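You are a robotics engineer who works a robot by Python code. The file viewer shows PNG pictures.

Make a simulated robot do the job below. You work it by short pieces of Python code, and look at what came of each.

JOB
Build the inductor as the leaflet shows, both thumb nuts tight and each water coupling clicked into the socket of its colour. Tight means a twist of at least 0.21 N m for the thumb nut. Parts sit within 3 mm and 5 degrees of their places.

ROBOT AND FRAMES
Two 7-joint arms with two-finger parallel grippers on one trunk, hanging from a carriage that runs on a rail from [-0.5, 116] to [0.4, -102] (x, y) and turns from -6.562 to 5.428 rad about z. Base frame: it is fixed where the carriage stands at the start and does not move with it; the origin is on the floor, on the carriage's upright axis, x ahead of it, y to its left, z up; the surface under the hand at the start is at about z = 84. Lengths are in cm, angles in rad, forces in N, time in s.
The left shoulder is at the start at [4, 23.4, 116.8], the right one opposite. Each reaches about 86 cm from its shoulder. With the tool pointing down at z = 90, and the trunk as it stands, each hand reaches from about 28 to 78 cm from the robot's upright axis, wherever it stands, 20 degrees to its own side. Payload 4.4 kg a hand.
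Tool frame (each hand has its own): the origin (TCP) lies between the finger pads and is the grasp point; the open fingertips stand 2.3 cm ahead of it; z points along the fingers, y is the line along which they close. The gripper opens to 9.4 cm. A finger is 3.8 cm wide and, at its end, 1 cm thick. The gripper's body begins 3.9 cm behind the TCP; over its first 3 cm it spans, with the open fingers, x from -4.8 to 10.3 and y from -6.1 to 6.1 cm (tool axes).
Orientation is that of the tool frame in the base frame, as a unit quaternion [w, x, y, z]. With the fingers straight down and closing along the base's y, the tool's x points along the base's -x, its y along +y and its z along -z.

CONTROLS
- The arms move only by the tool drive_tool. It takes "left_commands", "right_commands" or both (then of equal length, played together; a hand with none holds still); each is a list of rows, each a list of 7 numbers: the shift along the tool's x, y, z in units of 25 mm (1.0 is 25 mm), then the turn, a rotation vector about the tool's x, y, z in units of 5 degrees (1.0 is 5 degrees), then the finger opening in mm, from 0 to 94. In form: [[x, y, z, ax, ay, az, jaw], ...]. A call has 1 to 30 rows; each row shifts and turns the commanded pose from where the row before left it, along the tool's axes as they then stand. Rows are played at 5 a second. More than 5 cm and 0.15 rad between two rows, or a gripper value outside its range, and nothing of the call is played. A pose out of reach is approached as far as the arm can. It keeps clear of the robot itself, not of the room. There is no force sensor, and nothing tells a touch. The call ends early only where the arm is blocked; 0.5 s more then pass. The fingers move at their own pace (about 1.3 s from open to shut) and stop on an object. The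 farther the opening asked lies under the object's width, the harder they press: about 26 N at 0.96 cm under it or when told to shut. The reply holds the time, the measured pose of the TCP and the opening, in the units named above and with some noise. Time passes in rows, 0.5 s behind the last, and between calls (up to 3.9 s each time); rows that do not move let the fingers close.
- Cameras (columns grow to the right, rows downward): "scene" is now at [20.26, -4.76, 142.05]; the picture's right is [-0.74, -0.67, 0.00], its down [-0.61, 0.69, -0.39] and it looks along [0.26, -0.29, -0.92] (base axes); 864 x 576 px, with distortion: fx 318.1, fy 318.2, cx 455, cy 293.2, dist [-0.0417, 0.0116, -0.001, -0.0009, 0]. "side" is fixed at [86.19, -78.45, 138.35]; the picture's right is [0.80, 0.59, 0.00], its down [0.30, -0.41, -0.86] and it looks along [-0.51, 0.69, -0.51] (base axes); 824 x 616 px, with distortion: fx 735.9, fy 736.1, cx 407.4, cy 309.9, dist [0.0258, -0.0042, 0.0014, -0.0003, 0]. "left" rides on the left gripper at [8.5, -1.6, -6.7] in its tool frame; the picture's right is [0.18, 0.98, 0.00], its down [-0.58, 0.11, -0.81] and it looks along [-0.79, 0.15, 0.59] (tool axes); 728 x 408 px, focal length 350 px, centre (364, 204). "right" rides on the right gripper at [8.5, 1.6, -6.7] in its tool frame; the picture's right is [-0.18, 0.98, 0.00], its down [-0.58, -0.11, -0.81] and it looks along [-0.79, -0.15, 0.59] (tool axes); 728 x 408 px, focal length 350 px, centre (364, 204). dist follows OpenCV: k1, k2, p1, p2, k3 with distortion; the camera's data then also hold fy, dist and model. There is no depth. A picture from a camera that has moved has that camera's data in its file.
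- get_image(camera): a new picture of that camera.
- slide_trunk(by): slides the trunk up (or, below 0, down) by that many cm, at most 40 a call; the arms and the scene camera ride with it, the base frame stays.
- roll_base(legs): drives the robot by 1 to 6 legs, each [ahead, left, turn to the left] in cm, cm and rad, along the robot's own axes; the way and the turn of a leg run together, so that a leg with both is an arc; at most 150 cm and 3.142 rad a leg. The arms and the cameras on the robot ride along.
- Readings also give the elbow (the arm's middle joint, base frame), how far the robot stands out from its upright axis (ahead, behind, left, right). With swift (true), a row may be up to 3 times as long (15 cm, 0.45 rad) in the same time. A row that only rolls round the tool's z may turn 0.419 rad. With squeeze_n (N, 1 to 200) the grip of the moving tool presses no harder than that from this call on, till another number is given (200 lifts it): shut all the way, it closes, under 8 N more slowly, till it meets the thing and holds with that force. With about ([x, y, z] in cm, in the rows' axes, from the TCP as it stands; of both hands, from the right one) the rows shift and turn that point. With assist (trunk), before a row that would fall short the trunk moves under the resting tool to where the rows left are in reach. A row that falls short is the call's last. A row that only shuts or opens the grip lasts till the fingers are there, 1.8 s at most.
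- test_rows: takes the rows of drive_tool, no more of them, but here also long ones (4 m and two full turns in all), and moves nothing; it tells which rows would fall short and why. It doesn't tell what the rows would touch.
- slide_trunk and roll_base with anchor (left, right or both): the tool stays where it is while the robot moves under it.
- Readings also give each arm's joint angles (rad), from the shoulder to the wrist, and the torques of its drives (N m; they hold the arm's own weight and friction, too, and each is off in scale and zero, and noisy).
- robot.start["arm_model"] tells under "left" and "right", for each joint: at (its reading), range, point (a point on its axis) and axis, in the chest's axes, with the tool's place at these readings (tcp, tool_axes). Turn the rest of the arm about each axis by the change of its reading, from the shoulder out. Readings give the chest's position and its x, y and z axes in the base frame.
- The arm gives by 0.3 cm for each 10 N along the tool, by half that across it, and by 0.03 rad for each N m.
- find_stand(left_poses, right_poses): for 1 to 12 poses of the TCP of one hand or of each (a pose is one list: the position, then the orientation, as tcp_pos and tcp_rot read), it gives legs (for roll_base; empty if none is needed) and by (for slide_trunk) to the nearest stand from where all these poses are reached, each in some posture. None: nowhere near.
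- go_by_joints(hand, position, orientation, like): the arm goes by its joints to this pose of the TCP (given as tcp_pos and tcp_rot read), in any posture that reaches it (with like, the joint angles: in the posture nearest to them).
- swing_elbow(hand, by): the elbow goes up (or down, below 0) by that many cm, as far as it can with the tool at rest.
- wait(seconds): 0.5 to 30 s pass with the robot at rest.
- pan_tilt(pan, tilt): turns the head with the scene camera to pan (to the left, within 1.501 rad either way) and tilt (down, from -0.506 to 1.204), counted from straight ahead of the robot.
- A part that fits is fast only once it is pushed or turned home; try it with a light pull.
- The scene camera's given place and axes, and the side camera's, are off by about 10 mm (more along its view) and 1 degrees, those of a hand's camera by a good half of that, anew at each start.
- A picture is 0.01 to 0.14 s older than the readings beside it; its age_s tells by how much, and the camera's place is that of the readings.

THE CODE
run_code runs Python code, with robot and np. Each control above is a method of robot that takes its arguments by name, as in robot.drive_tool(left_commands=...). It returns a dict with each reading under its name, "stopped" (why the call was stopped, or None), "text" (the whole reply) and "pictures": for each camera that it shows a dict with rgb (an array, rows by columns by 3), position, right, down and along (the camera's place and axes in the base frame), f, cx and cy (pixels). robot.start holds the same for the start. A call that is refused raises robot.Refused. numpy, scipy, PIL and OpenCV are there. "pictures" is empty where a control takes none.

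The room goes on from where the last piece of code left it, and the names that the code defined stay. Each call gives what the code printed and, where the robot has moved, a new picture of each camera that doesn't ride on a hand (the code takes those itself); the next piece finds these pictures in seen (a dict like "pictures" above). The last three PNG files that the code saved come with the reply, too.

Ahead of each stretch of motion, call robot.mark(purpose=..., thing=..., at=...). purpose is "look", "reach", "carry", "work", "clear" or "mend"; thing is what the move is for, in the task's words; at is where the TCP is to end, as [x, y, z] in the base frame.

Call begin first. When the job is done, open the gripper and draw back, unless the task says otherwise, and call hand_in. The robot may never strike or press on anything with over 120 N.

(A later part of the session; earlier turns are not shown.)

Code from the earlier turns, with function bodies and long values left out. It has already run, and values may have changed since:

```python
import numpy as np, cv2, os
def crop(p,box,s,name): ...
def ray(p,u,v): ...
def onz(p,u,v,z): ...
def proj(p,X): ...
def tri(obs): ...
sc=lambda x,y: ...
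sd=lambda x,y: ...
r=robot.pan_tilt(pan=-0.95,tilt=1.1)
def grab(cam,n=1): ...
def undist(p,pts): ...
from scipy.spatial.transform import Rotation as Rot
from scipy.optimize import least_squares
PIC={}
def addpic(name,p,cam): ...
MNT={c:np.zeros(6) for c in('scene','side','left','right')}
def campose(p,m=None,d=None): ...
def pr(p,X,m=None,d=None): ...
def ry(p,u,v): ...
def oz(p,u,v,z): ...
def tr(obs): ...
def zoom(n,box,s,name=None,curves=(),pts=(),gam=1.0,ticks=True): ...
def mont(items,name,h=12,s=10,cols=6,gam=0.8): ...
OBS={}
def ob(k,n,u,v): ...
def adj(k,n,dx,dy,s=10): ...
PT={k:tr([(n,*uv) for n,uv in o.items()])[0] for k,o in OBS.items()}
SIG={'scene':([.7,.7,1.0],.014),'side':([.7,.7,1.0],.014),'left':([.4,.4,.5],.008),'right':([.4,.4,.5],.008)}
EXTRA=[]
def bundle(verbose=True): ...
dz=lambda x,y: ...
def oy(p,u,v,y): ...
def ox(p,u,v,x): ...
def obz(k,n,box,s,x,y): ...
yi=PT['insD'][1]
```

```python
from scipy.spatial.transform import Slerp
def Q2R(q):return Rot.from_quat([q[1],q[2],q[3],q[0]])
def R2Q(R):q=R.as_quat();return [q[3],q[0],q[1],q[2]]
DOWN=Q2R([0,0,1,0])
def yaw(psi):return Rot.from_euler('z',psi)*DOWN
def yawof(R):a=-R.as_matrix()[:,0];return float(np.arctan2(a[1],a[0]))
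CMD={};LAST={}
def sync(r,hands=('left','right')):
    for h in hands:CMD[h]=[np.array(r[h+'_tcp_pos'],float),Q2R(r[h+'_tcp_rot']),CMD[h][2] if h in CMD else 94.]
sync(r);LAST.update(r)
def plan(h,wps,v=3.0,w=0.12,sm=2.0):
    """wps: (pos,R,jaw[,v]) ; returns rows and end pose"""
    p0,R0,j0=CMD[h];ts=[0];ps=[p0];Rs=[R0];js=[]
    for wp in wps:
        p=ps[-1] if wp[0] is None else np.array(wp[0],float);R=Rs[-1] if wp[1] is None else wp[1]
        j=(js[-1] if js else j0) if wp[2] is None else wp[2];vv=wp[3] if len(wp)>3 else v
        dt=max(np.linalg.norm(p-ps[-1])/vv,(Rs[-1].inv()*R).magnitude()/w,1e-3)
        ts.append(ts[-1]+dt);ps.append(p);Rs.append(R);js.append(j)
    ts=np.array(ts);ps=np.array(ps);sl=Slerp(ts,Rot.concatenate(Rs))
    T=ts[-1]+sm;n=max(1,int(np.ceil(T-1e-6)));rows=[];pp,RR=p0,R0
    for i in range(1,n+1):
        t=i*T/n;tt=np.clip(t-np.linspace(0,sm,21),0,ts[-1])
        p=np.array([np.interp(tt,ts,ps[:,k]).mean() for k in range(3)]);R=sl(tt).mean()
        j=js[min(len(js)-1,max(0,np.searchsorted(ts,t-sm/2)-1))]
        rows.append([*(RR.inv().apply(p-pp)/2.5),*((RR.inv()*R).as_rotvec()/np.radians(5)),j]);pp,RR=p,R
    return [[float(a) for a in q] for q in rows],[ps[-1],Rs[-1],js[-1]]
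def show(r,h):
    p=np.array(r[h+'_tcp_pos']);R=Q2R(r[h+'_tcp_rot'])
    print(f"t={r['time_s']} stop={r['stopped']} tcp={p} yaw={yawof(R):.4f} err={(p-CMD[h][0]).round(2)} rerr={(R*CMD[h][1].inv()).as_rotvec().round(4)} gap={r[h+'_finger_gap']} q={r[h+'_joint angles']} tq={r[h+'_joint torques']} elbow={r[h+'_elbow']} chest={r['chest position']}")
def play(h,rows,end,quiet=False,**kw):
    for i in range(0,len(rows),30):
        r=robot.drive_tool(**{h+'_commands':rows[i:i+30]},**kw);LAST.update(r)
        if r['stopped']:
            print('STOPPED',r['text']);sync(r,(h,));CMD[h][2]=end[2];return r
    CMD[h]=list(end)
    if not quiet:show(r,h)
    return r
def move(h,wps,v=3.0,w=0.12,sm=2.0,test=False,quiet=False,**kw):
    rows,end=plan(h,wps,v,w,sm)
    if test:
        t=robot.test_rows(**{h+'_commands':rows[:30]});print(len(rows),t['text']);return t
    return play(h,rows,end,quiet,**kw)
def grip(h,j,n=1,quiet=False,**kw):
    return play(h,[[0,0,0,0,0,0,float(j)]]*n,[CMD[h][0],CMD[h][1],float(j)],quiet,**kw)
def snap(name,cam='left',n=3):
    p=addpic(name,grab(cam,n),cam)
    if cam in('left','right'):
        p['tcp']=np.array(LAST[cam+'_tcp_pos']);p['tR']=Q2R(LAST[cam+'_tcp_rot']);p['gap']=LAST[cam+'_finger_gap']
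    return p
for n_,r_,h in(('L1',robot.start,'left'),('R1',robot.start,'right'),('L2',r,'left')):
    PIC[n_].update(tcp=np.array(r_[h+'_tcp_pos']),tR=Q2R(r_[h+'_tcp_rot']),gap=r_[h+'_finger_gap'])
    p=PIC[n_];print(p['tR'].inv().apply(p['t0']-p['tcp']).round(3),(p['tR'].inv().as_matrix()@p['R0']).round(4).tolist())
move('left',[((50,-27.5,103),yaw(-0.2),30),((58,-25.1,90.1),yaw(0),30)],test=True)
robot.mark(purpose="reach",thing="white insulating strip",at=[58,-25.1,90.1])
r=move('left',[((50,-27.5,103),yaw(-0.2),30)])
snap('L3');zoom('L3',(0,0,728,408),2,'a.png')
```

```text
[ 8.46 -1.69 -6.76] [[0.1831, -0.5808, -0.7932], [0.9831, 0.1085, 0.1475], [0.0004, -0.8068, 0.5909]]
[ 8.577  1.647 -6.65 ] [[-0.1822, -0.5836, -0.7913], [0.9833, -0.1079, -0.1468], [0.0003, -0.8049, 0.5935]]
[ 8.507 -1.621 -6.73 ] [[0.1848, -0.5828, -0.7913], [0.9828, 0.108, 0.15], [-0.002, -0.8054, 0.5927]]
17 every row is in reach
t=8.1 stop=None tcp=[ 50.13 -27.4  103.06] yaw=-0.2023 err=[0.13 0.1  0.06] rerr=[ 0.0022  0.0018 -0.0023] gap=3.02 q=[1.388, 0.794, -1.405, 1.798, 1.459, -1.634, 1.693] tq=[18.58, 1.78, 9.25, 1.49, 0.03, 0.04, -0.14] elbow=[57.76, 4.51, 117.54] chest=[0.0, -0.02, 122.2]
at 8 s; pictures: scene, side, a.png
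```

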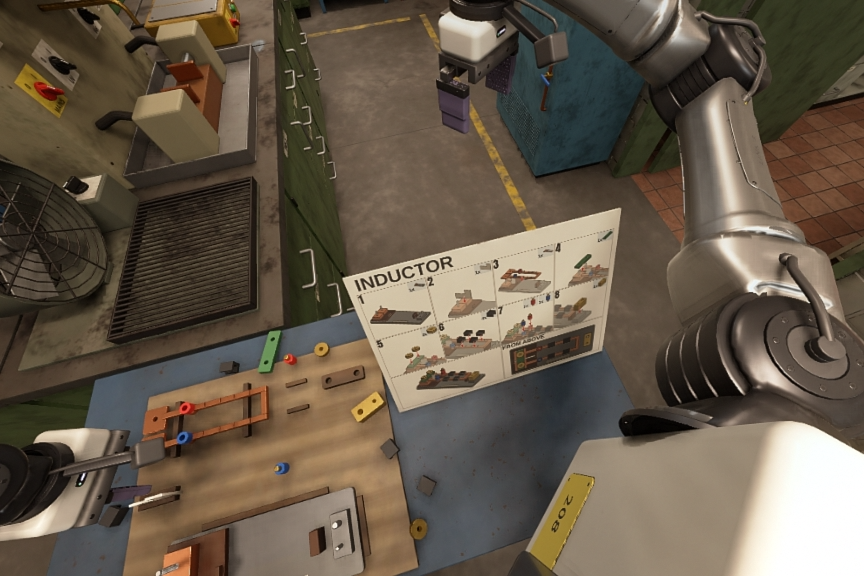

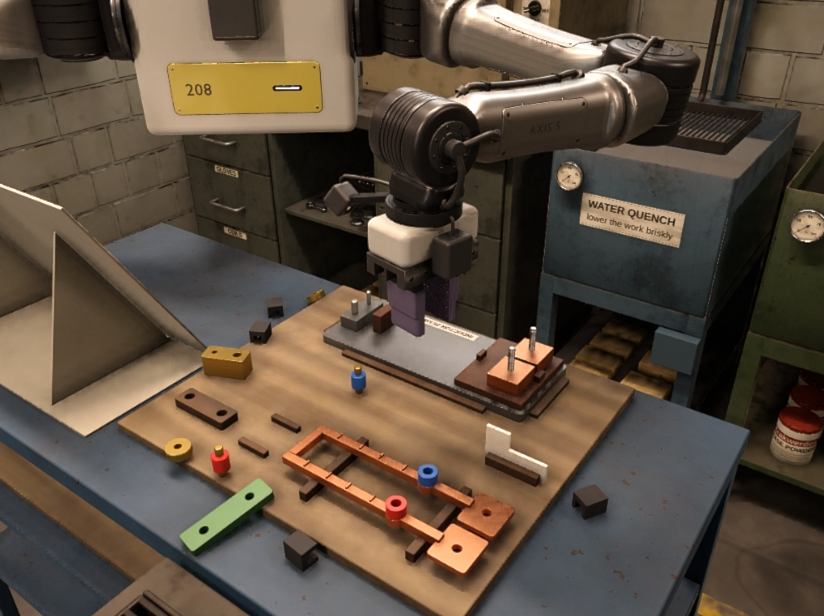

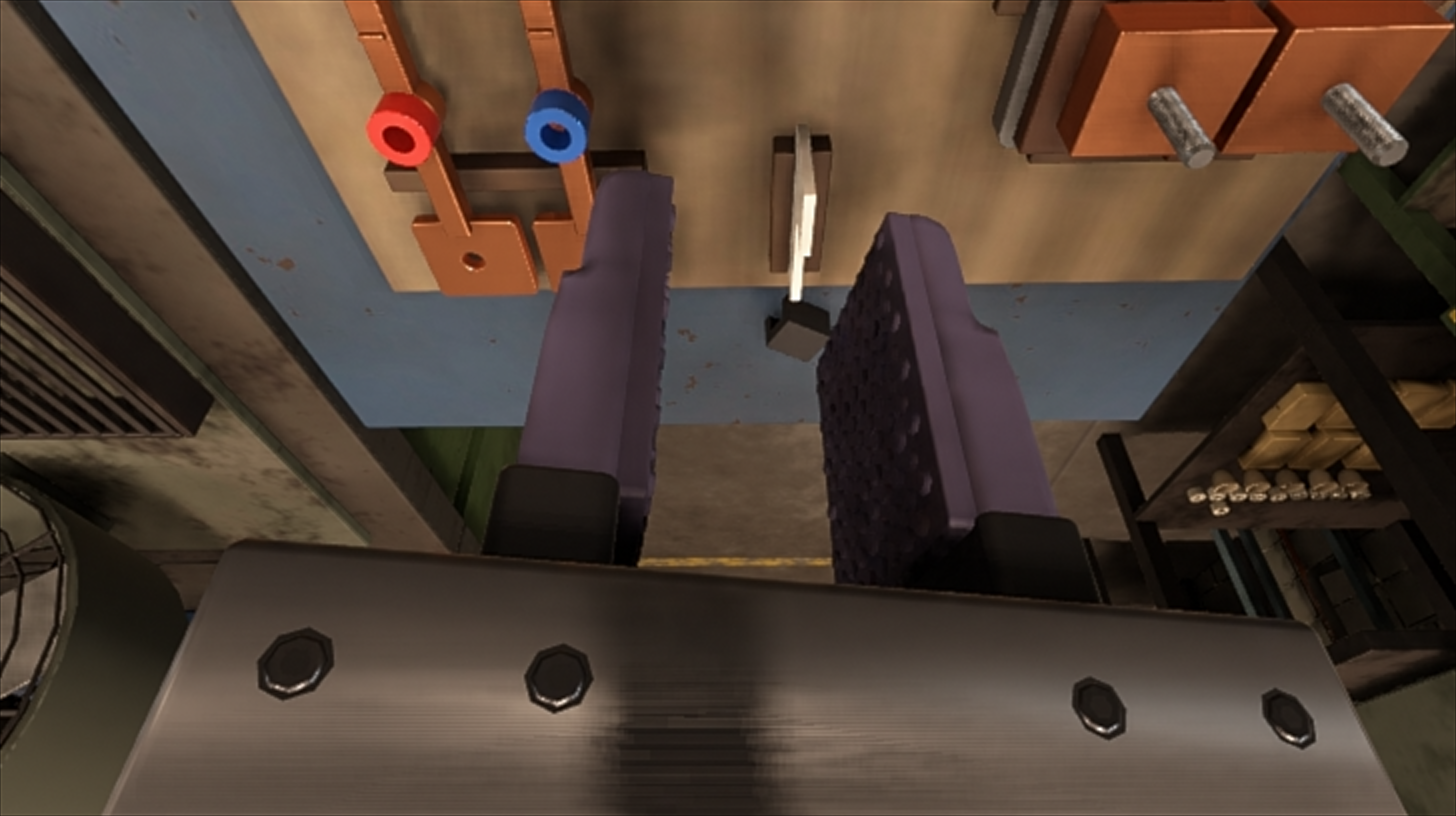

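```python
snap('D3','side',4);snap('S3','scene',4)
ks=['redsock','bluesock','holeR','stud1','stud2','insA','insB','insD']
for k in ks:ob(k,'L3',*pr('L3',PT[k])[0])
mont([(k,'L3',*OBS[k]['L3']) for k in ks],'a.png',h=15,s=10,cols=4)
zoom('L3',(280,70,500,290),6,'b.png',gam=0.55)
zoom('D3',(375,265,475,345),12,'c.png',gam=0.55)
p=PIC['L3'];print(p['tR'].inv().apply(p['t0']-p['tcp']).round(3),(p['tR'].inv().as_matrix()@p['R0']).round(4).tolist())
```

```text
[ 8.461 -1.71  -6.725] [[0.1852, -0.5829, -0.7912], [0.9827, 0.1108, 0.1484], [0.0011, -0.805, 0.5933]]
at 8 s; pictures: a.png, b.png, c.png
```

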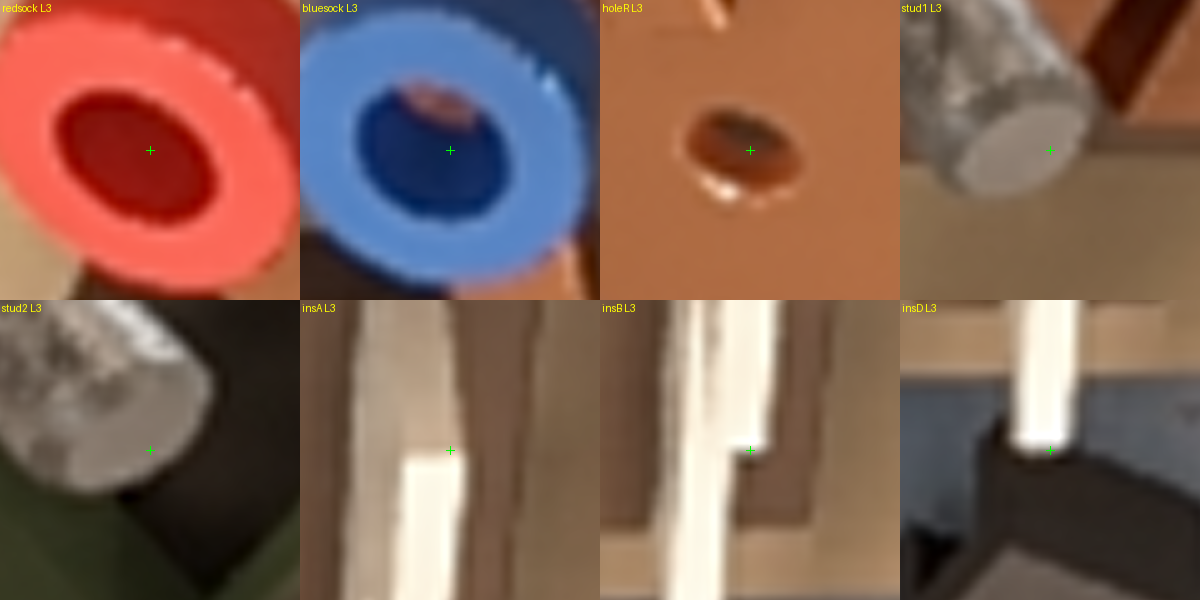

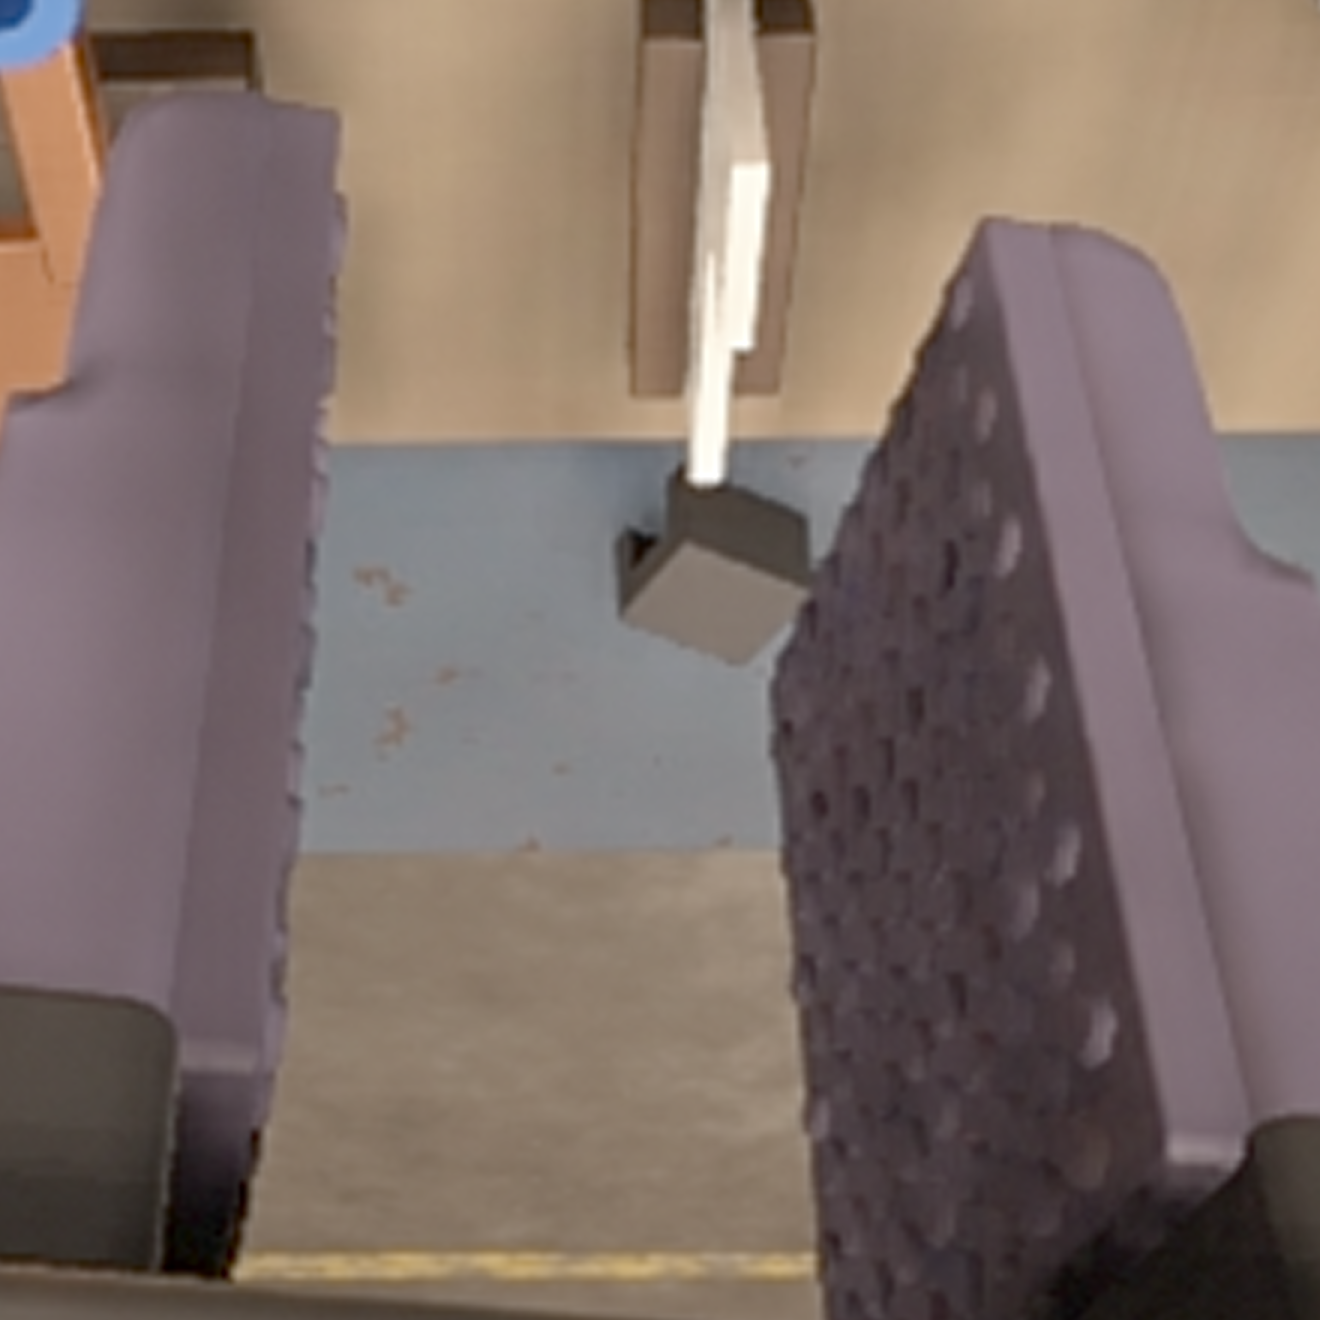

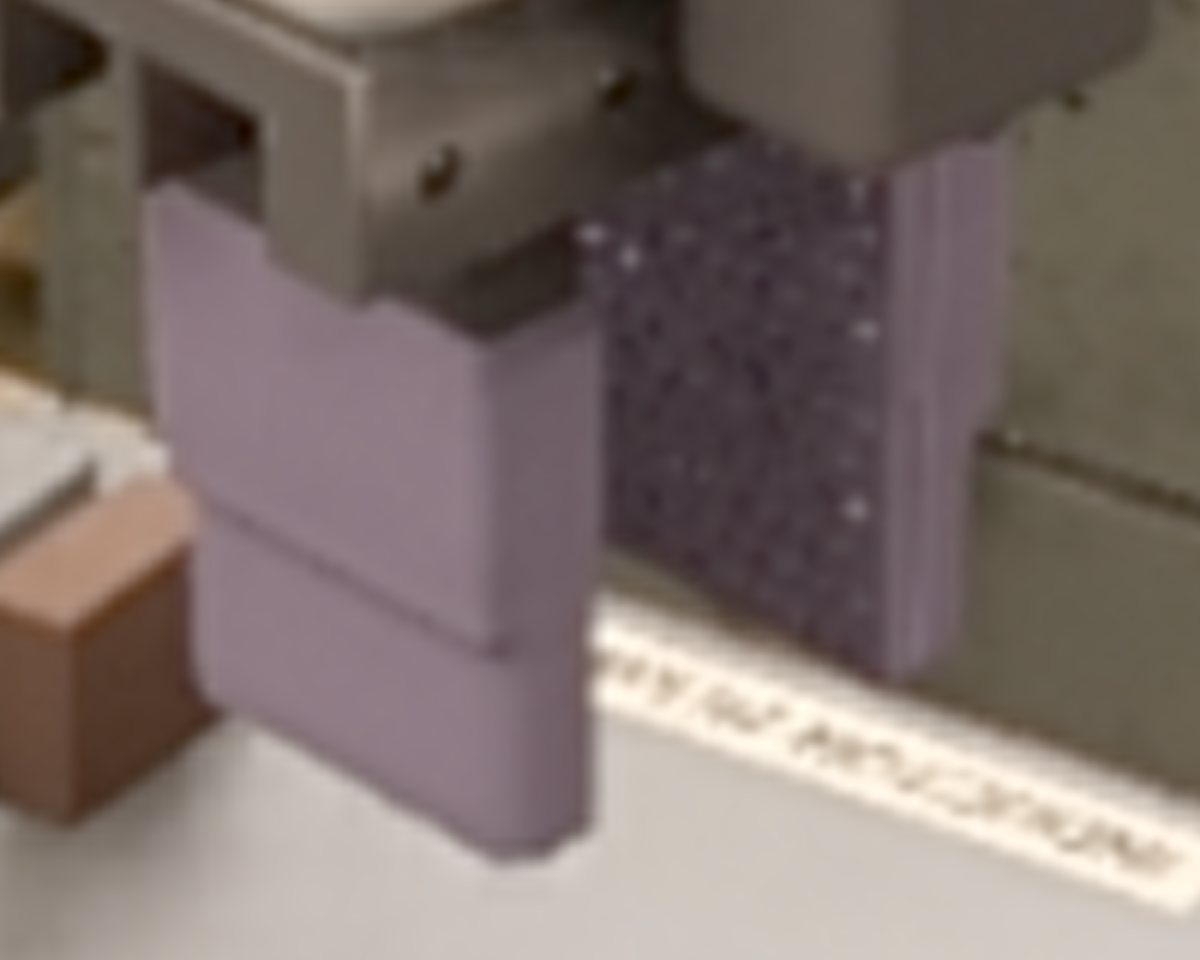

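```python
for k,dx,dy in[('redsock',-14,7),('bluesock',-16,1),('holeR',-7,3),('stud1',-27,-1),('stud2',-18,-22),('insA',-17,5),('insB',-4,2),('insD',-7,3)]:adj(k,'L3',dx,dy)
zoom('L2',(120,50,260,250),6,'a.png',gam=0.55);zoom('L2',(470,100,640,310),6,'b.png',gam=0.55)
RC=[]
def rc():
    p=robot.get_image(camera='right')['pictures']['right'];RC.append((p['position'],p['right'],LAST['right_tcp_pos'],LAST['chest position']));print(RC[-1])
rc();rc()
```

```text
(array([-10.64, -51.45, 128.9 ]), array([ 0.8863,  0.4631, -0.002 ]), [-6.59, -59.19, 122.38], [0.0, -0.02, 122.2])
(array([-10.64, -51.45, 128.9 ]), array([ 0.8863,  0.4631, -0.002 ]), [-6.59, -59.19, 122.38], [0.0, -0.02, 122.2])
at 8 s; pictures: a.png, b.png
```

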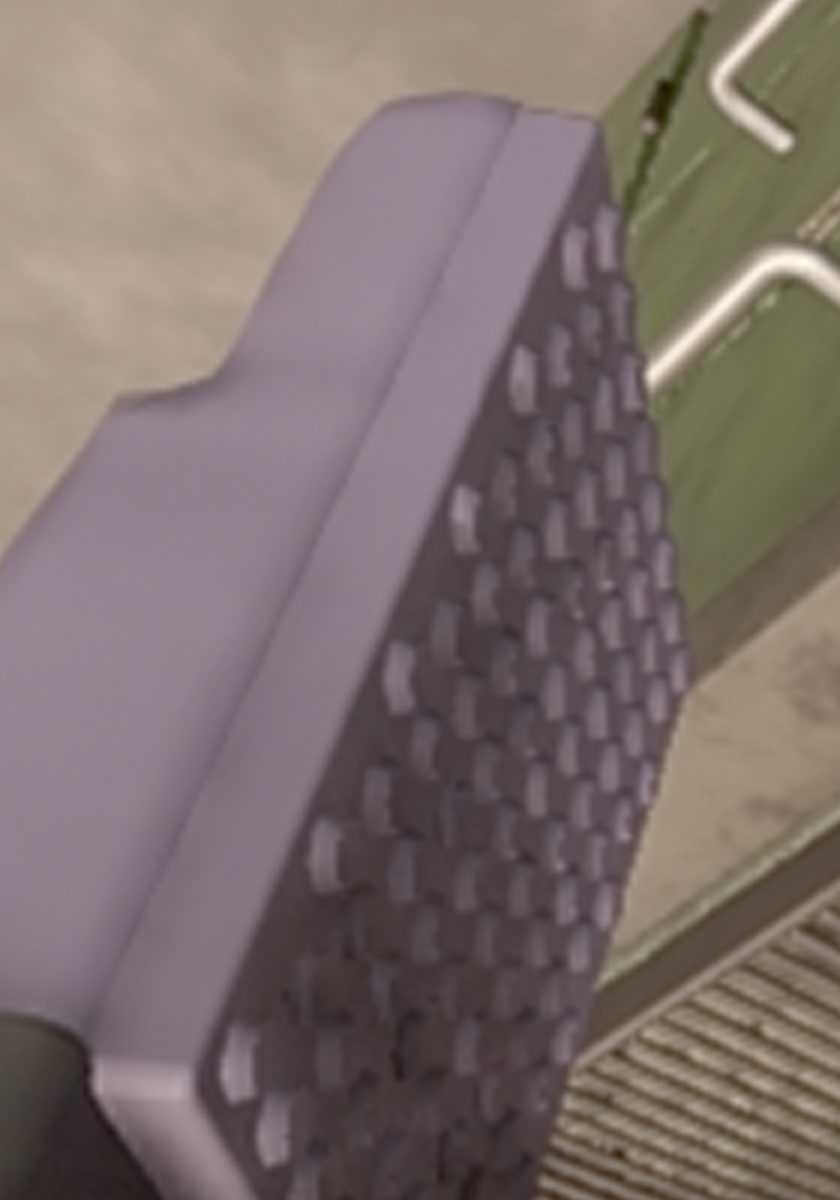

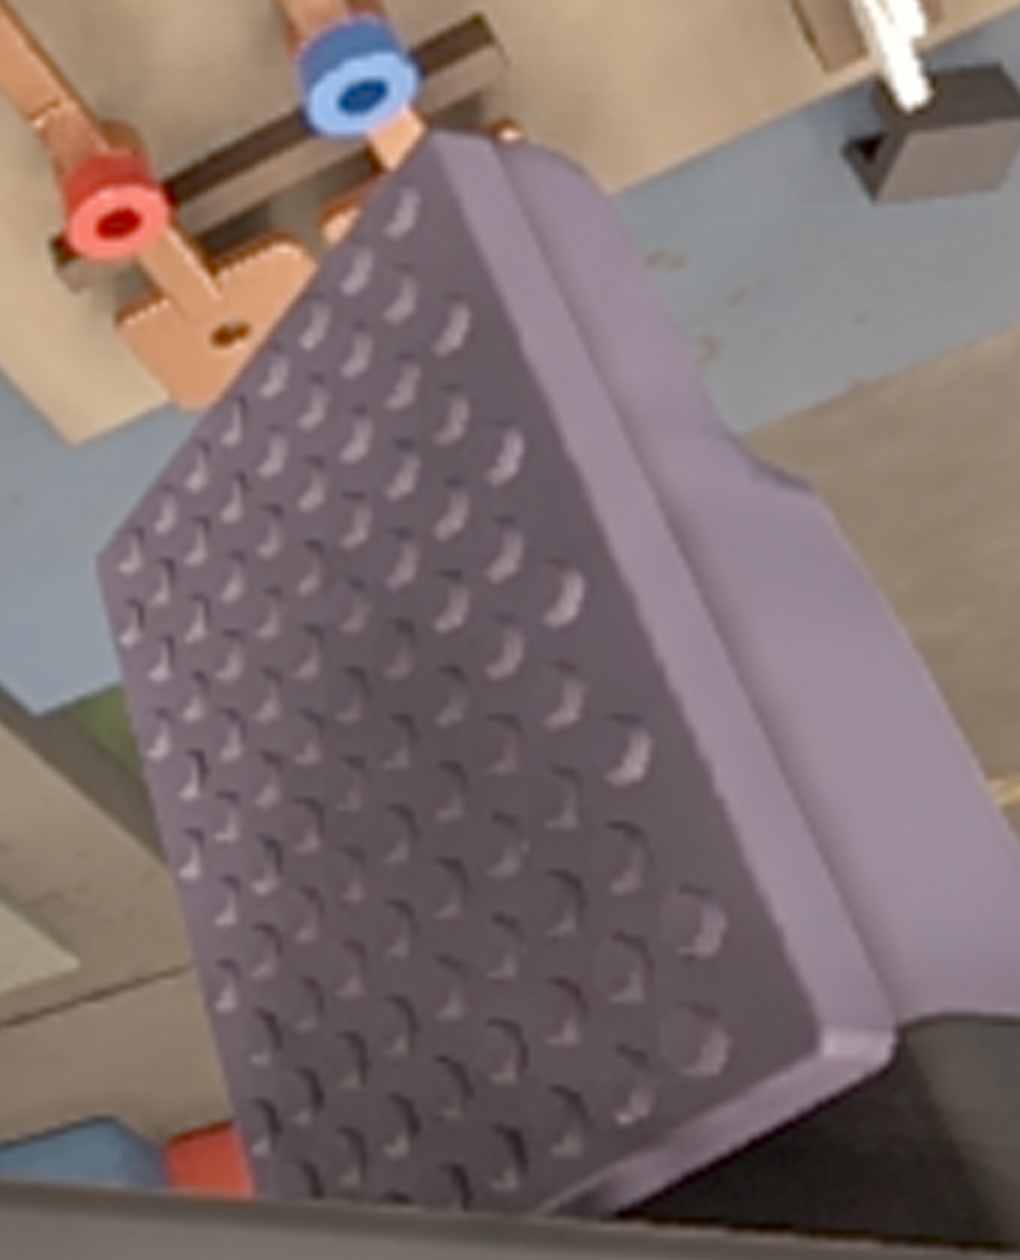

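```python
NOM={}
def upnom():
    for h in('left','right'):
        ps=[p for p in PIC.values() if p['cam']==h and 'tcp' in p]
        t=np.mean([p['tR'].inv().apply(p['t0']-p['tcp']) for p in ps],0)
        R=Rot.concatenate([p['tR'].inv()*Rot.from_matrix(p['R0']) for p in ps]).mean().as_matrix()
        if h=='left':t=np.clip(t,[8.45,-1.65,-6.75],[8.55,-1.55,-6.65])
        NOM[h]=(R,t)
upnom();print(NOM)
def toolpose(n):
    p=PIC[n];Rn,tn=NOM[p['cam']];d=p['d']
    R=p['R0']@Rot.from_rotvec(d[3:]).as_matrix();t=p['t0']+p['R0']@d[:3]
    Rt=R@Rn.T;return Rt,t-Rt@tn
def t2w(n,X):
    R,t=toolpose(n);return np.array(X,float)@R.T+t
def w2t(n,X):
    R,t=toolpose(n);return (np.array(X,float)-t)@R
FREE={'fing':np.array([1.9,2.3,-2.3,0.03])}
# (picture, picture giving tool pose, sx, sy, 'tip'/'base', gap, u, v, sigma)
FO=[('L3','L3',1,-1,1,3.0,280+341/6,70+112/6,.6),('L3','L3',1,1,1,3.0,280+985/6,70+215/6,.6),('L3','L3',-1,1,1,3.0,280+772/6,70+675/6,1),('L3','L3',1,-1,2,3.0,280+263/6,70+1068/6,1),('L3','L3',1,1,2,3.0,280+1170/6,70+1152/6,1),
('L2','L2',1,-1,1,9.4,120+600/6,50+117/6,.6),('L2','L2',-1,-1,1,9.4,120+692/6,50+675/6,1.2),('L2','L2',1,-1,2,9.4,120+192/6,50+1088/6,1),('L2','L2',1,1,1,9.4,470+432/6,100+127/6,.6),('L2','L2',-1,1,1,9.4,470+96/6,100+565/6,.6),('L2','L2',1,1,2,9.4,470+822/6,100+1050/6,1),
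('D','L3',-1,-1,1,3.0,375+596/12,265+830/12,.6),('D','L3',-1,1,1,3.0,375+888/12,265+680/12,.6)]
def fres(pt,m):
    a,zt,zb,c=pt['fing'];r=[(a-1.9)/0.05,(zt-2.3)/0.04,c/0.1]
    for n,nt,sx,sy,k,g,u,v,sg in FO:
        X=t2w(nt,[sx*a,sy*(g/2+c),zt if k==1 else zb]);r+=list((pr(PIC[n],X,m[PIC[n]['cam']])[0]-[u,v])/sg)
    return np.array(r)
EXTRA.append(fres)
DSIG=[0.03,0.001]
def bundle(verbose=True,only=None):
    ks=[k for k in OBS if len(OBS[k])>=2];cs=list(MNT);ns=[n for n in PIC if PIC[n]['cam']!='side' and any(n in OBS[k] for k in ks)]
    for k in ks:
        if k not in PT:PT[k]=tr([(n,*uv) for n,uv in OBS[k].items()])[0]
    fs=list(FREE)
    x0=np.concatenate([PT[k] for k in ks]+[MNT[c] for c in cs]+[PIC[n]['d'] for n in ns]+[FREE[k] for k in fs])
    def un(x):
        a=3*len(ks);b=a+6*len(cs);c=b+6*len(ns);pt=dict(zip(ks,x[:a].reshape(-1,3)))
        e=c
        for k in fs:pt[k]=x[e:e+len(FREE[k])];e+=len(FREE[k])
        return pt,dict(zip(cs,x[a:b].reshape(-1,6))),dict(zip(ns,x[b:c].reshape(-1,6)))
    by={n:[k for k in ks if n in OBS[k]] for n in PIC}
    def f(x):
        pt,m,d=un(x);r=[]
        for n in ns:PIC[n]['d']=d[n]
        for n,kk in by.items():
            if kk:r.append(((pr(PIC[n],[pt[k] for k in kk],m[PIC[n]['cam']])-np.array([OBS[k][n] for k in kk]))/PIC[n].get('sig',0.3)).ravel())
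        for c in cs:r+= [m[c][:3]/SIG[c][0],m[c][3:]/SIG[c][1]]
        for n in ns:r+=[d[n][:3]/DSIG[0],d[n][3:]/DSIG[1]]
        for e in EXTRA:r.append(np.atleast_1d(e(pt,m)))
        return np.concatenate(r)
    s=least_squares(f,x0,loss='soft_l1',f_scale=2,x_scale='jac',max_nfev=25)
    pt,m,d=un(s.x);MNT.update(m)
    for k in fs:FREE[k]=pt[k]
    PT.update(pt)
    for n in ns:PIC[n]['d']=d[n]
    C=np.linalg.pinv(s.jac.T@s.jac);sp,sm,_=un(np.sqrt(np.diag(C)))
    if verbose:
        for k in (only or ks):print(k,PT[k].round(2),sp[k].round(2),{n:round(float(np.linalg.norm(pr(n,PT[k])[0]-uv)),1) for n,uv in OBS[k].items()})
        for c in cs:print(c,MNT[c].round(4),sm[c].round(4))
        print(FREE)
    print('cost',s.cost,len(s.fun)-len(s.x))
bundle();print(fres(PT,MNT).round(1))
```

```text
{'left': (array([[ 1.84361394e-01, -5.82167270e-01, -7.91891499e-01],
       [ 9.82858512e-01,  1.09077933e-01,  1.48630921e-01],
       [-1.50169622e-04, -8.05719104e-01,  5.92297816e-01]]), array([ 8.47602979, -1.65      , -6.73818069])), 'right': (array([[-1.82208603e-01, -5.83585606e-01, -7.91345604e-01],
       [ 9.83259853e-01, -1.07903581e-01, -1.46822610e-01],
       [ 2.94537832e-04, -8.04850705e-01,  5.93477258e-01]]), array([ 8.57671953,  1.64671953, -6.65047344]))}
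blue plug top [ 38.56 -24.36  88.73] [0.06 0.05 0.09] {'S1': 0.3, 'D': 0.0, 'S2': 0.3}
red plug top [ 35.99 -43.48  88.73] [0.06 0.06 0.09] {'S1': 0.3, 'D': 0.1, 'L2': 0.1}
nut1 [ 29.99 -44.23  86.36] [0.06 0.07 0.1 ] {'S1': 0.1, 'D': 0.0, 'S2': 0.1, 'L2': 0.1}
redsock [ 55.09 -38.96  88.48] [0.07 0.06 0.07] {'S1': 0.2, 'D': 0.1, 'S2': 0.2, 'L2': 0.2, 'R1': 0.1, 'L3': 0.2}
bluesock [ 55.07 -33.74  88.48] [0.06 0.05 0.07] {'S1': 0.1, 'D': 0.1, 'S2': 0.2, 'L2': 0.2, 'R1': 0.2, 'L3': 0.2}
holeR [ 61.82 -38.94  86.88] [0.08 0.06 0.07] {'S1': 0.1, 'D': 0.0, 'S2': 0.2, 'L2': 0.0, 'R1': 0.2, 'L3': 0.1}
holeB [ 61.8  -33.74  86.88] [0.07 0.06 0.07] {'S1': 0.2, 'D': 0.2, 'S2': 0.2, 'R1': 0.1}
g1 [ 40.31 -49.71  85.12] [0.08 0.07 0.09] {'S1': 0.1, 'D': 0.0, 'L2': 0.1}
g2 [ 41.3  -44.66  85.96] [0.07 0.06 0.09] {'S1': 0.0, 'D': 0.1, 'L2': 0.1}
br1 [ 29.28 -37.53  86.17] [0.07 0.06 0.1 ] {'S1': 0.1, 'D': 0.1, 'S2': 0.1}
br2 [ 23.79 -37.54  86.16] [0.07 0.07 0.1 ] {'S1': 0.1, 'D': 0.1, 'S2': 0.0}
y1 [ 23.72 -29.84  87.72] [0.06 0.06 0.11] {'S1': 0.3, 'D': 0.1, 'S2': 0.2}
y2 [ 20.93 -31.02  87.72] [0.06 0.06 0.11] {'S1': 0.0, 'D': 0.1, 'S2': 0.1}
stud1 [ 53.67 -14.9   92.18] [0.05 0.04 0.06] {'S1': 0.4, 'D': 0.1, 'S2': 0.3, 'L1': 0.3, 'R1': 0.0, 'L3': 0.2}
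stud2 [53.64 -9.7  92.18] [0.05 0.04 0.07] {'S1': 0.4, 'D': 0.1, 'L1': 0.8, 'L3': 0.7}
pinbig [ 29.46 -13.93  89.9 ] [0.06 0.05 0.1 ] {'S1': 0.1, 'D': 0.1, 'S2': 0.0}
pinsm [ 29.43 -10.92  89.91] [0.06 0.05 0.1 ] {'S1': 0.2, 'D': 0.1, 'S2': 0.1}
insA [ 56.73 -25.32  89.45] [0.06 0.05 0.07] {'D': 0.8, 'L1': 0.3, 'S1': 0.3, 'S2': 0.5, 'L3': 0.2}
insB [ 59.43 -25.28  89.5 ] [0.06 0.05 0.07] {'D': 0.2, 'L1': 0.1, 'S1': 0.1, 'S2': 0.7, 'L3': 0.5}
insC [ 59.55 -25.3   87.45] [0.07 0.06 0.07] {'D': 0.8, 'L1': 0.3, 'S1': 0.3}
insD [ 63.78 -25.3   87.49] [0.07 0.06 0.07] {'D': 0.2, 'L1': 0.1, 'S1': 0.3, 'S2': 0.0, 'L3': 0.3}
scene [ 0.6303  0.6414  0.0694 -0.0071 -0.0269  0.0053] [0.1218 0.1185 0.0952 0.0018 0.002  0.0015]
side [-0.5183 -0.3215  0.1986  0.0007  0.0032  0.0095] [0.1681 0.2139 0.1482 0.0028 0.0019 0.0025]
left [-0.351  -0.1885  0.6078 -0.0045 -0.0043 -0.004 ] [0.0177 0.0427 0.0422 0.0022 0.0015 0.001 ]
right [-0.2711  0.0643  0.5104 -0.0007  0.0014 -0.0019] [0.1988 0.198  0.1436 0.0047 0.0046 0.0033]
{'fing': array([ 1.87062375,  2.2953797 , -2.84366653,  0.10171075])}
cost 39.821100070734786 137
[-0.6 -0.1  1.   0.5 -0.1 -0.4 -0.1 -0.4  1.5  0.2 -0.4  0.2 -0.1  0.1
  0.4 -0.2 -0.1 -0.7  0.1 -0.8  0.6  0.3 -0.7  1.5 -0.5  0.4  0.3 -0.8
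  1.3]
at 8 s; pictures: none, as the robot has not moved
```

```python
def tp(h='left'):
    """tool pose from the hand camera's place"""
    p=robot.get_image(camera=h)['pictures'][h];R=np.stack([p['right'],p['down'],p['along']],1);U,_,Vt=np.linalg.svd(R);R=U@Vt
    Rn,tn=NOM[h];Rt=R@Rn.T;return np.array(p['position'])-Rt@tn,Rot.from_matrix(Rt)
def rep(h='left'):
    t,R=tp(h);print('cam-tcp',t.round(2),'err',(t-CMD[h][0]).round(2),'rerr',(R*CMD[h][1].inv()).as_rotvec().round(4));return t,R
rep()
robot.mark(purpose="reach",thing="white insulating strip",at=[58.2,-25.3,89.6])
r=move('left',[((58.1,-25.38,94),yaw(0),None),((58.1,-25.38,89.6),None,None,1.6)])
rep();snap('L4');zoom('L4',(0,0,728,408),2,'a.png');rc()
```

```text
cam-tcp [ 50.12 -27.46 103.04] err [0.12 0.04 0.04] rerr [ 0.0009  0.0031 -0.0015]
t=10.2 stop=None tcp=[ 58.11 -25.22  89.6 ] yaw=0.0000 err=[0.01 0.16 0.  ] rerr=[0.002 0.002 0.   ] gap=3.02 q=[1.194, 0.827, -1.466, 1.539, 1.321, -1.391, 1.627] tq=[19.13, 3.46, 7.79, 1.02, -0.03, -0.05, -0.12] elbow=[56.97, 6.89, 112.36] chest=[-0.13, 0.06, 122.34]
cam-tcp [ 58.23 -25.2   89.71] err [0.13 0.18 0.11] rerr [ 0.0004  0.0006 -0.0004]
(array([-10.64, -51.45, 128.9 ]), array([ 0.8863,  0.4631, -0.0021]), [-6.58, -59.19, 122.37], [-0.13, 0.06, 122.34])
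at 10 s; pictures: scene, side, a.png
```

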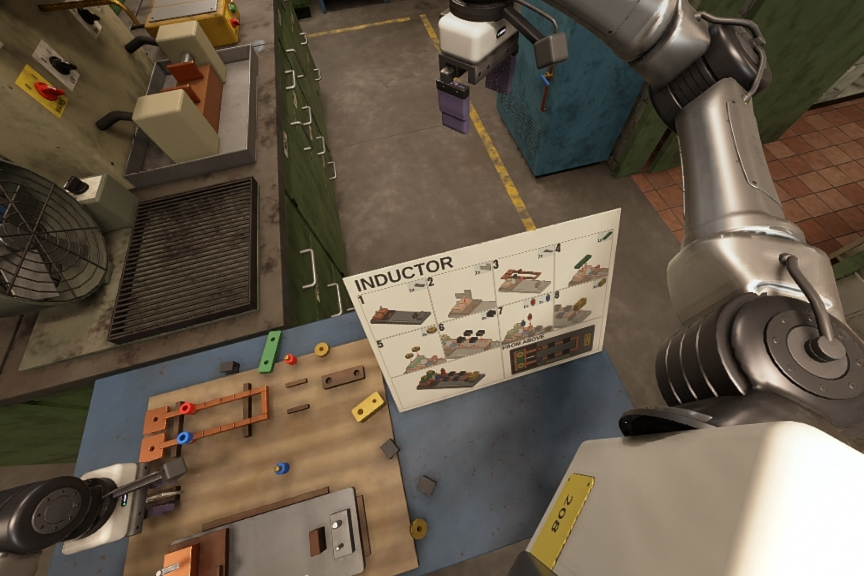

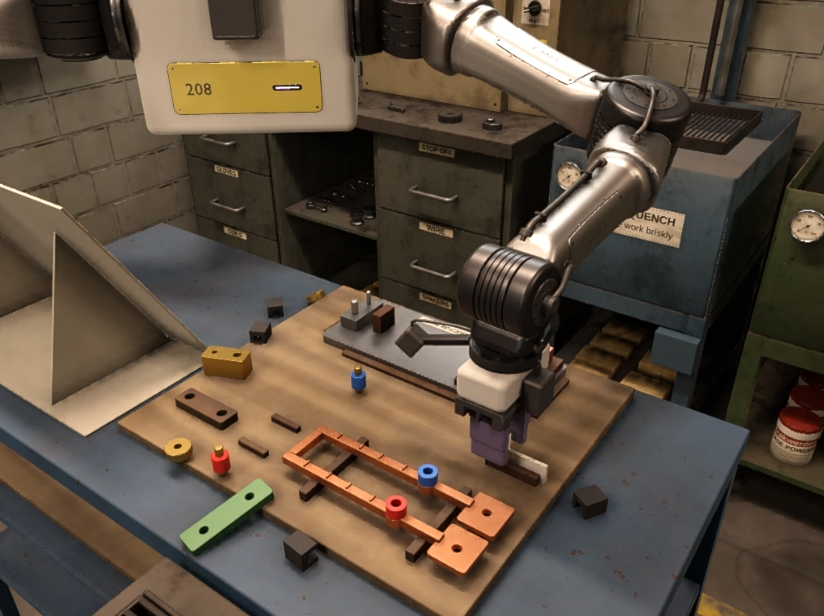

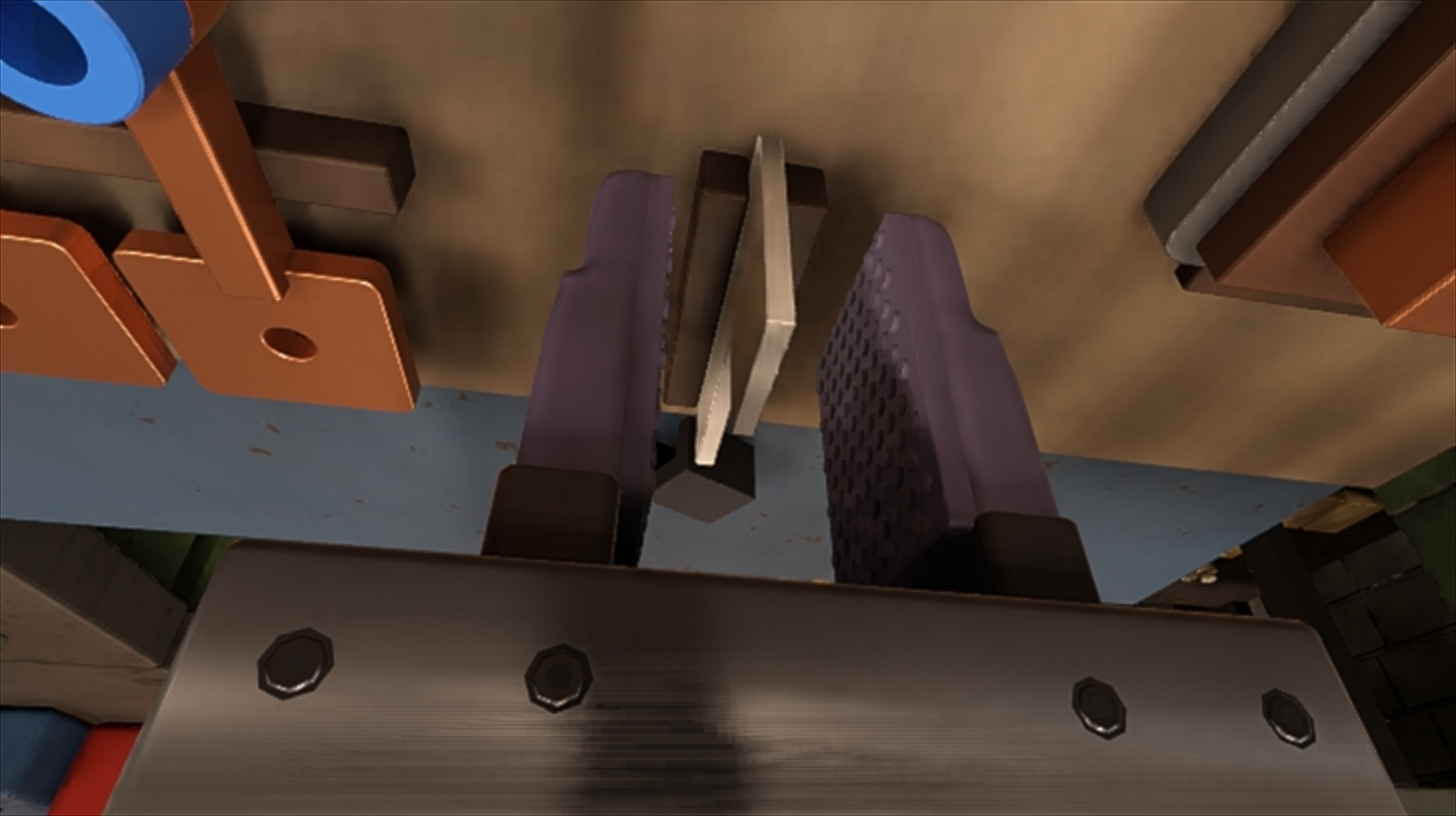

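```python
ks=['holeB','insA','insB','insD']
for k in ks:ob(k,'L4',*pr('L4',PT[k])[0])
mont([(k,'L4',*OBS[k]['L4']) for k in ks],'a.png',h=18,s=10,cols=4)
rep()
for n in('L1','L2','L3','L4'):
    R,t=toolpose(n);p=PIC[n];print(n,p['d'].round(4),(p['tcp']-t).round(3),(p['tR']*Rot.from_matrix(R).inv()).as_rotvec().round(4))
```

```text
cam-tcp [ 58.23 -25.2   89.71] err [0.13 0.18 0.11] rerr [ 0.0004  0.0006 -0.0004]
L1 [ 0.0054 -0.0019  0.0079 -0.0001  0.0008 -0.0007] [-0.034  0.037 -0.032] [0.0002 0.002  0.0002]
L2 [-0.0034  0.0012  0.0001 -0.0002 -0.0001 -0.0001] [-0.01  -0.052  0.01 ] [-0.0015  0.0008 -0.0004]
L3 [ 0.0005  0.0045 -0.004   0.0004 -0.0005  0.0011] [0.009 0.069 0.022] [ 0.0007 -0.0017  0.0003]
L4 [0. 0. 0. 0. 0. 0.] [-0.123 -0.02  -0.107] [0.0016 0.0014 0.0004]
at 10 s; pictures: a.png
```

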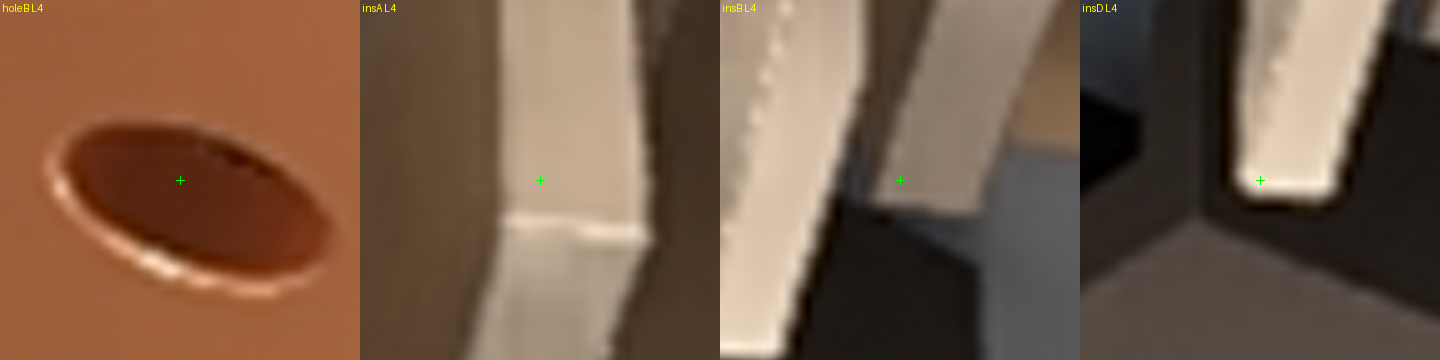

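```python
for k,dx,dy in[('holeB',12,24),('insA',35,46),('insB',24,30),('insD',26,18)]:adj(k,'L4',dx,dy)
PIC['L4']['sig']=0.5;DSIG[:]=[0.05,0.0012]
bundle(only=['holeB','holeR','insA','insB','insC','insD','stud1','stud2'])
for n in('L1','L2','L3','L4'):
    R,t=toolpose(n);p=PIC[n];print(n,(p['R0']@p['d'][:3]).round(3),(p['R0']@p['d'][3:]).round(4),(p['tcp']-t).round(3),(p['tR']*Rot.from_matrix(R).inv()).as_rotvec().round(4))
for k in('insA','insB','insD'):print(k,w2t('L4',PT[k]).round(3))
```

```text
holeB [ 61.82 -33.7   86.94] [0.07 0.05 0.07] {'S1': 0.2, 'D': 0.2, 'S2': 0.1, 'R1': 0.1, 'L4': 0.2}
holeR [ 61.84 -38.88  86.94] [0.07 0.06 0.07] {'S1': 0.1, 'D': 0.0, 'S2': 0.2, 'L2': 0.0, 'R1': 0.2, 'L3': 0.1}
insA [ 56.75 -25.27  89.51] [0.06 0.04 0.07] {'D': 0.7, 'L1': 0.4, 'S1': 0.3, 'S2': 0.6, 'L3': 0.2, 'L4': 0.4}
insB [ 59.44 -25.23  89.55] [0.06 0.04 0.07] {'D': 0.1, 'L1': 0.0, 'S1': 0.1, 'S2': 0.7, 'L3': 0.6, 'L4': 0.1}
insC [ 59.56 -25.25  87.5 ] [0.07 0.05 0.07] {'D': 0.9, 'L1': 0.3, 'S1': 0.2}
insD [ 63.78 -25.24  87.54] [0.07 0.05 0.07] {'D': 0.3, 'L1': 0.2, 'S1': 0.2, 'S2': 0.1, 'L3': 0.4, 'L4': 0.5}
stud1 [ 53.67 -14.86  92.24] [0.05 0.04 0.07] {'S1': 0.5, 'D': 0.1, 'S2': 0.3, 'L1': 0.3, 'R1': 0.0, 'L3': 0.2}
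stud2 [53.64 -9.66 92.24] [0.05 0.04 0.07] {'S1': 0.4, 'D': 0.1, 'L1': 0.7, 'L3': 0.6}
scene [ 0.6114  0.625   0.0344 -0.0072 -0.0272  0.0045] [0.1293 0.1284 0.1094 0.002  0.0021 0.0016]
side [-0.4606 -0.3464  0.2125  0.0011  0.0028  0.0086] [0.1766 0.2128 0.1467 0.0028 0.002  0.0024]
left [-0.3605 -0.2008  0.6039 -0.0056 -0.0033 -0.0044] [0.0177 0.0416 0.0424 0.002  0.0015 0.0011]
right [-0.229   0.0951  0.4768 -0.0011  0.0017 -0.0021] [0.2012 0.2    0.15   0.0045 0.0046 0.0034]
{'fing': array([ 1.8719928 ,  2.29574626, -2.84056542,  0.10369805])}
cost 42.428808232148924 145
L1 [ 0.007  0.008 -0.005] [-0.0004 -0.0001  0.0013] [-0.037  0.036 -0.032] [0.0006 0.002  0.    ]
L2 [0.002 0.007 0.003] [-0.     -0.0001  0.0003] [-0.016 -0.066  0.009] [-0.0017  0.001  -0.0007]
L3 [0.006 0.032 0.046] [ 0.001   0.0004 -0.0013] [ 0.003  0.035 -0.017] [ 0.0002 -0.0017  0.0004]
L4 [-0.011 -0.04  -0.043] [-0.0002 -0.0001 -0.0001] [-0.112  0.022 -0.065] [0.0017 0.0015 0.0005]
insA [ 1.473 -0.028  0.153]
insB [-1.22   0.013  0.112]
insD [-5.557  0.009  2.118]
at 10 s; pictures: none, as the robot has not moved
```

```python
r=grip('left',0)
snap('L5')
robot.mark(purpose="carry",thing="white insulating strip",at=[50.1,-12.27,92.0])
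r=move('left',[((58.1,-25.38,92),None,None,1.6),((56.5,-24,98),None,None),((50.0,-13.5,98.5),None,None),((49.97,-12.42,95.0),None,None,1.6)])
rep();snap('L6');zoom('L6',(180,0,560,300),4,'a.png');zoom('L5',(180,0,560,300),3,'b.png');snap('D6','side',4);zoom('D6',(440,280,600,430),7,'c.png',gam=.7)
```

```text
t=11.1 stop=None tcp=[ 58.11 -25.22  89.58] yaw=0.0000 err=[ 0.01  0.16 -0.02] rerr=[0.002 0.002 0.   ] gap=0.38 q=[1.194, 0.826, -1.466, 1.538, 1.321, -1.391, 1.627] tq=[19.0, 2.91, 8.6, 1.8, 0.05, -0.05, -0.12] elbow=[56.97, 6.89, 112.36] chest=[-0.13, 0.07, 122.34]
t=14.1 stop=None tcp=[ 50.   -12.33  95.05] yaw=0.0000 err=[0.03 0.09 0.05] rerr=[0.002 0.002 0.   ] gap=0.35 q=[1.168, 1.171, -1.452, 2.142, 1.304, -1.443, 1.883] tq=[12.36, 4.51, 6.3, 1.49, 0.04, 0.13, -0.13] elbow=[57.25, 19.06, 116.42] chest=[0.02, -0.03, 122.86]
cam-tcp [ 50.03 -12.26  95.01] err [0.06 0.16 0.01] rerr [-0.0009  0.0005 -0.0006]
at 14 s; pictures: scene, side, a.png, b.png, c.png
```

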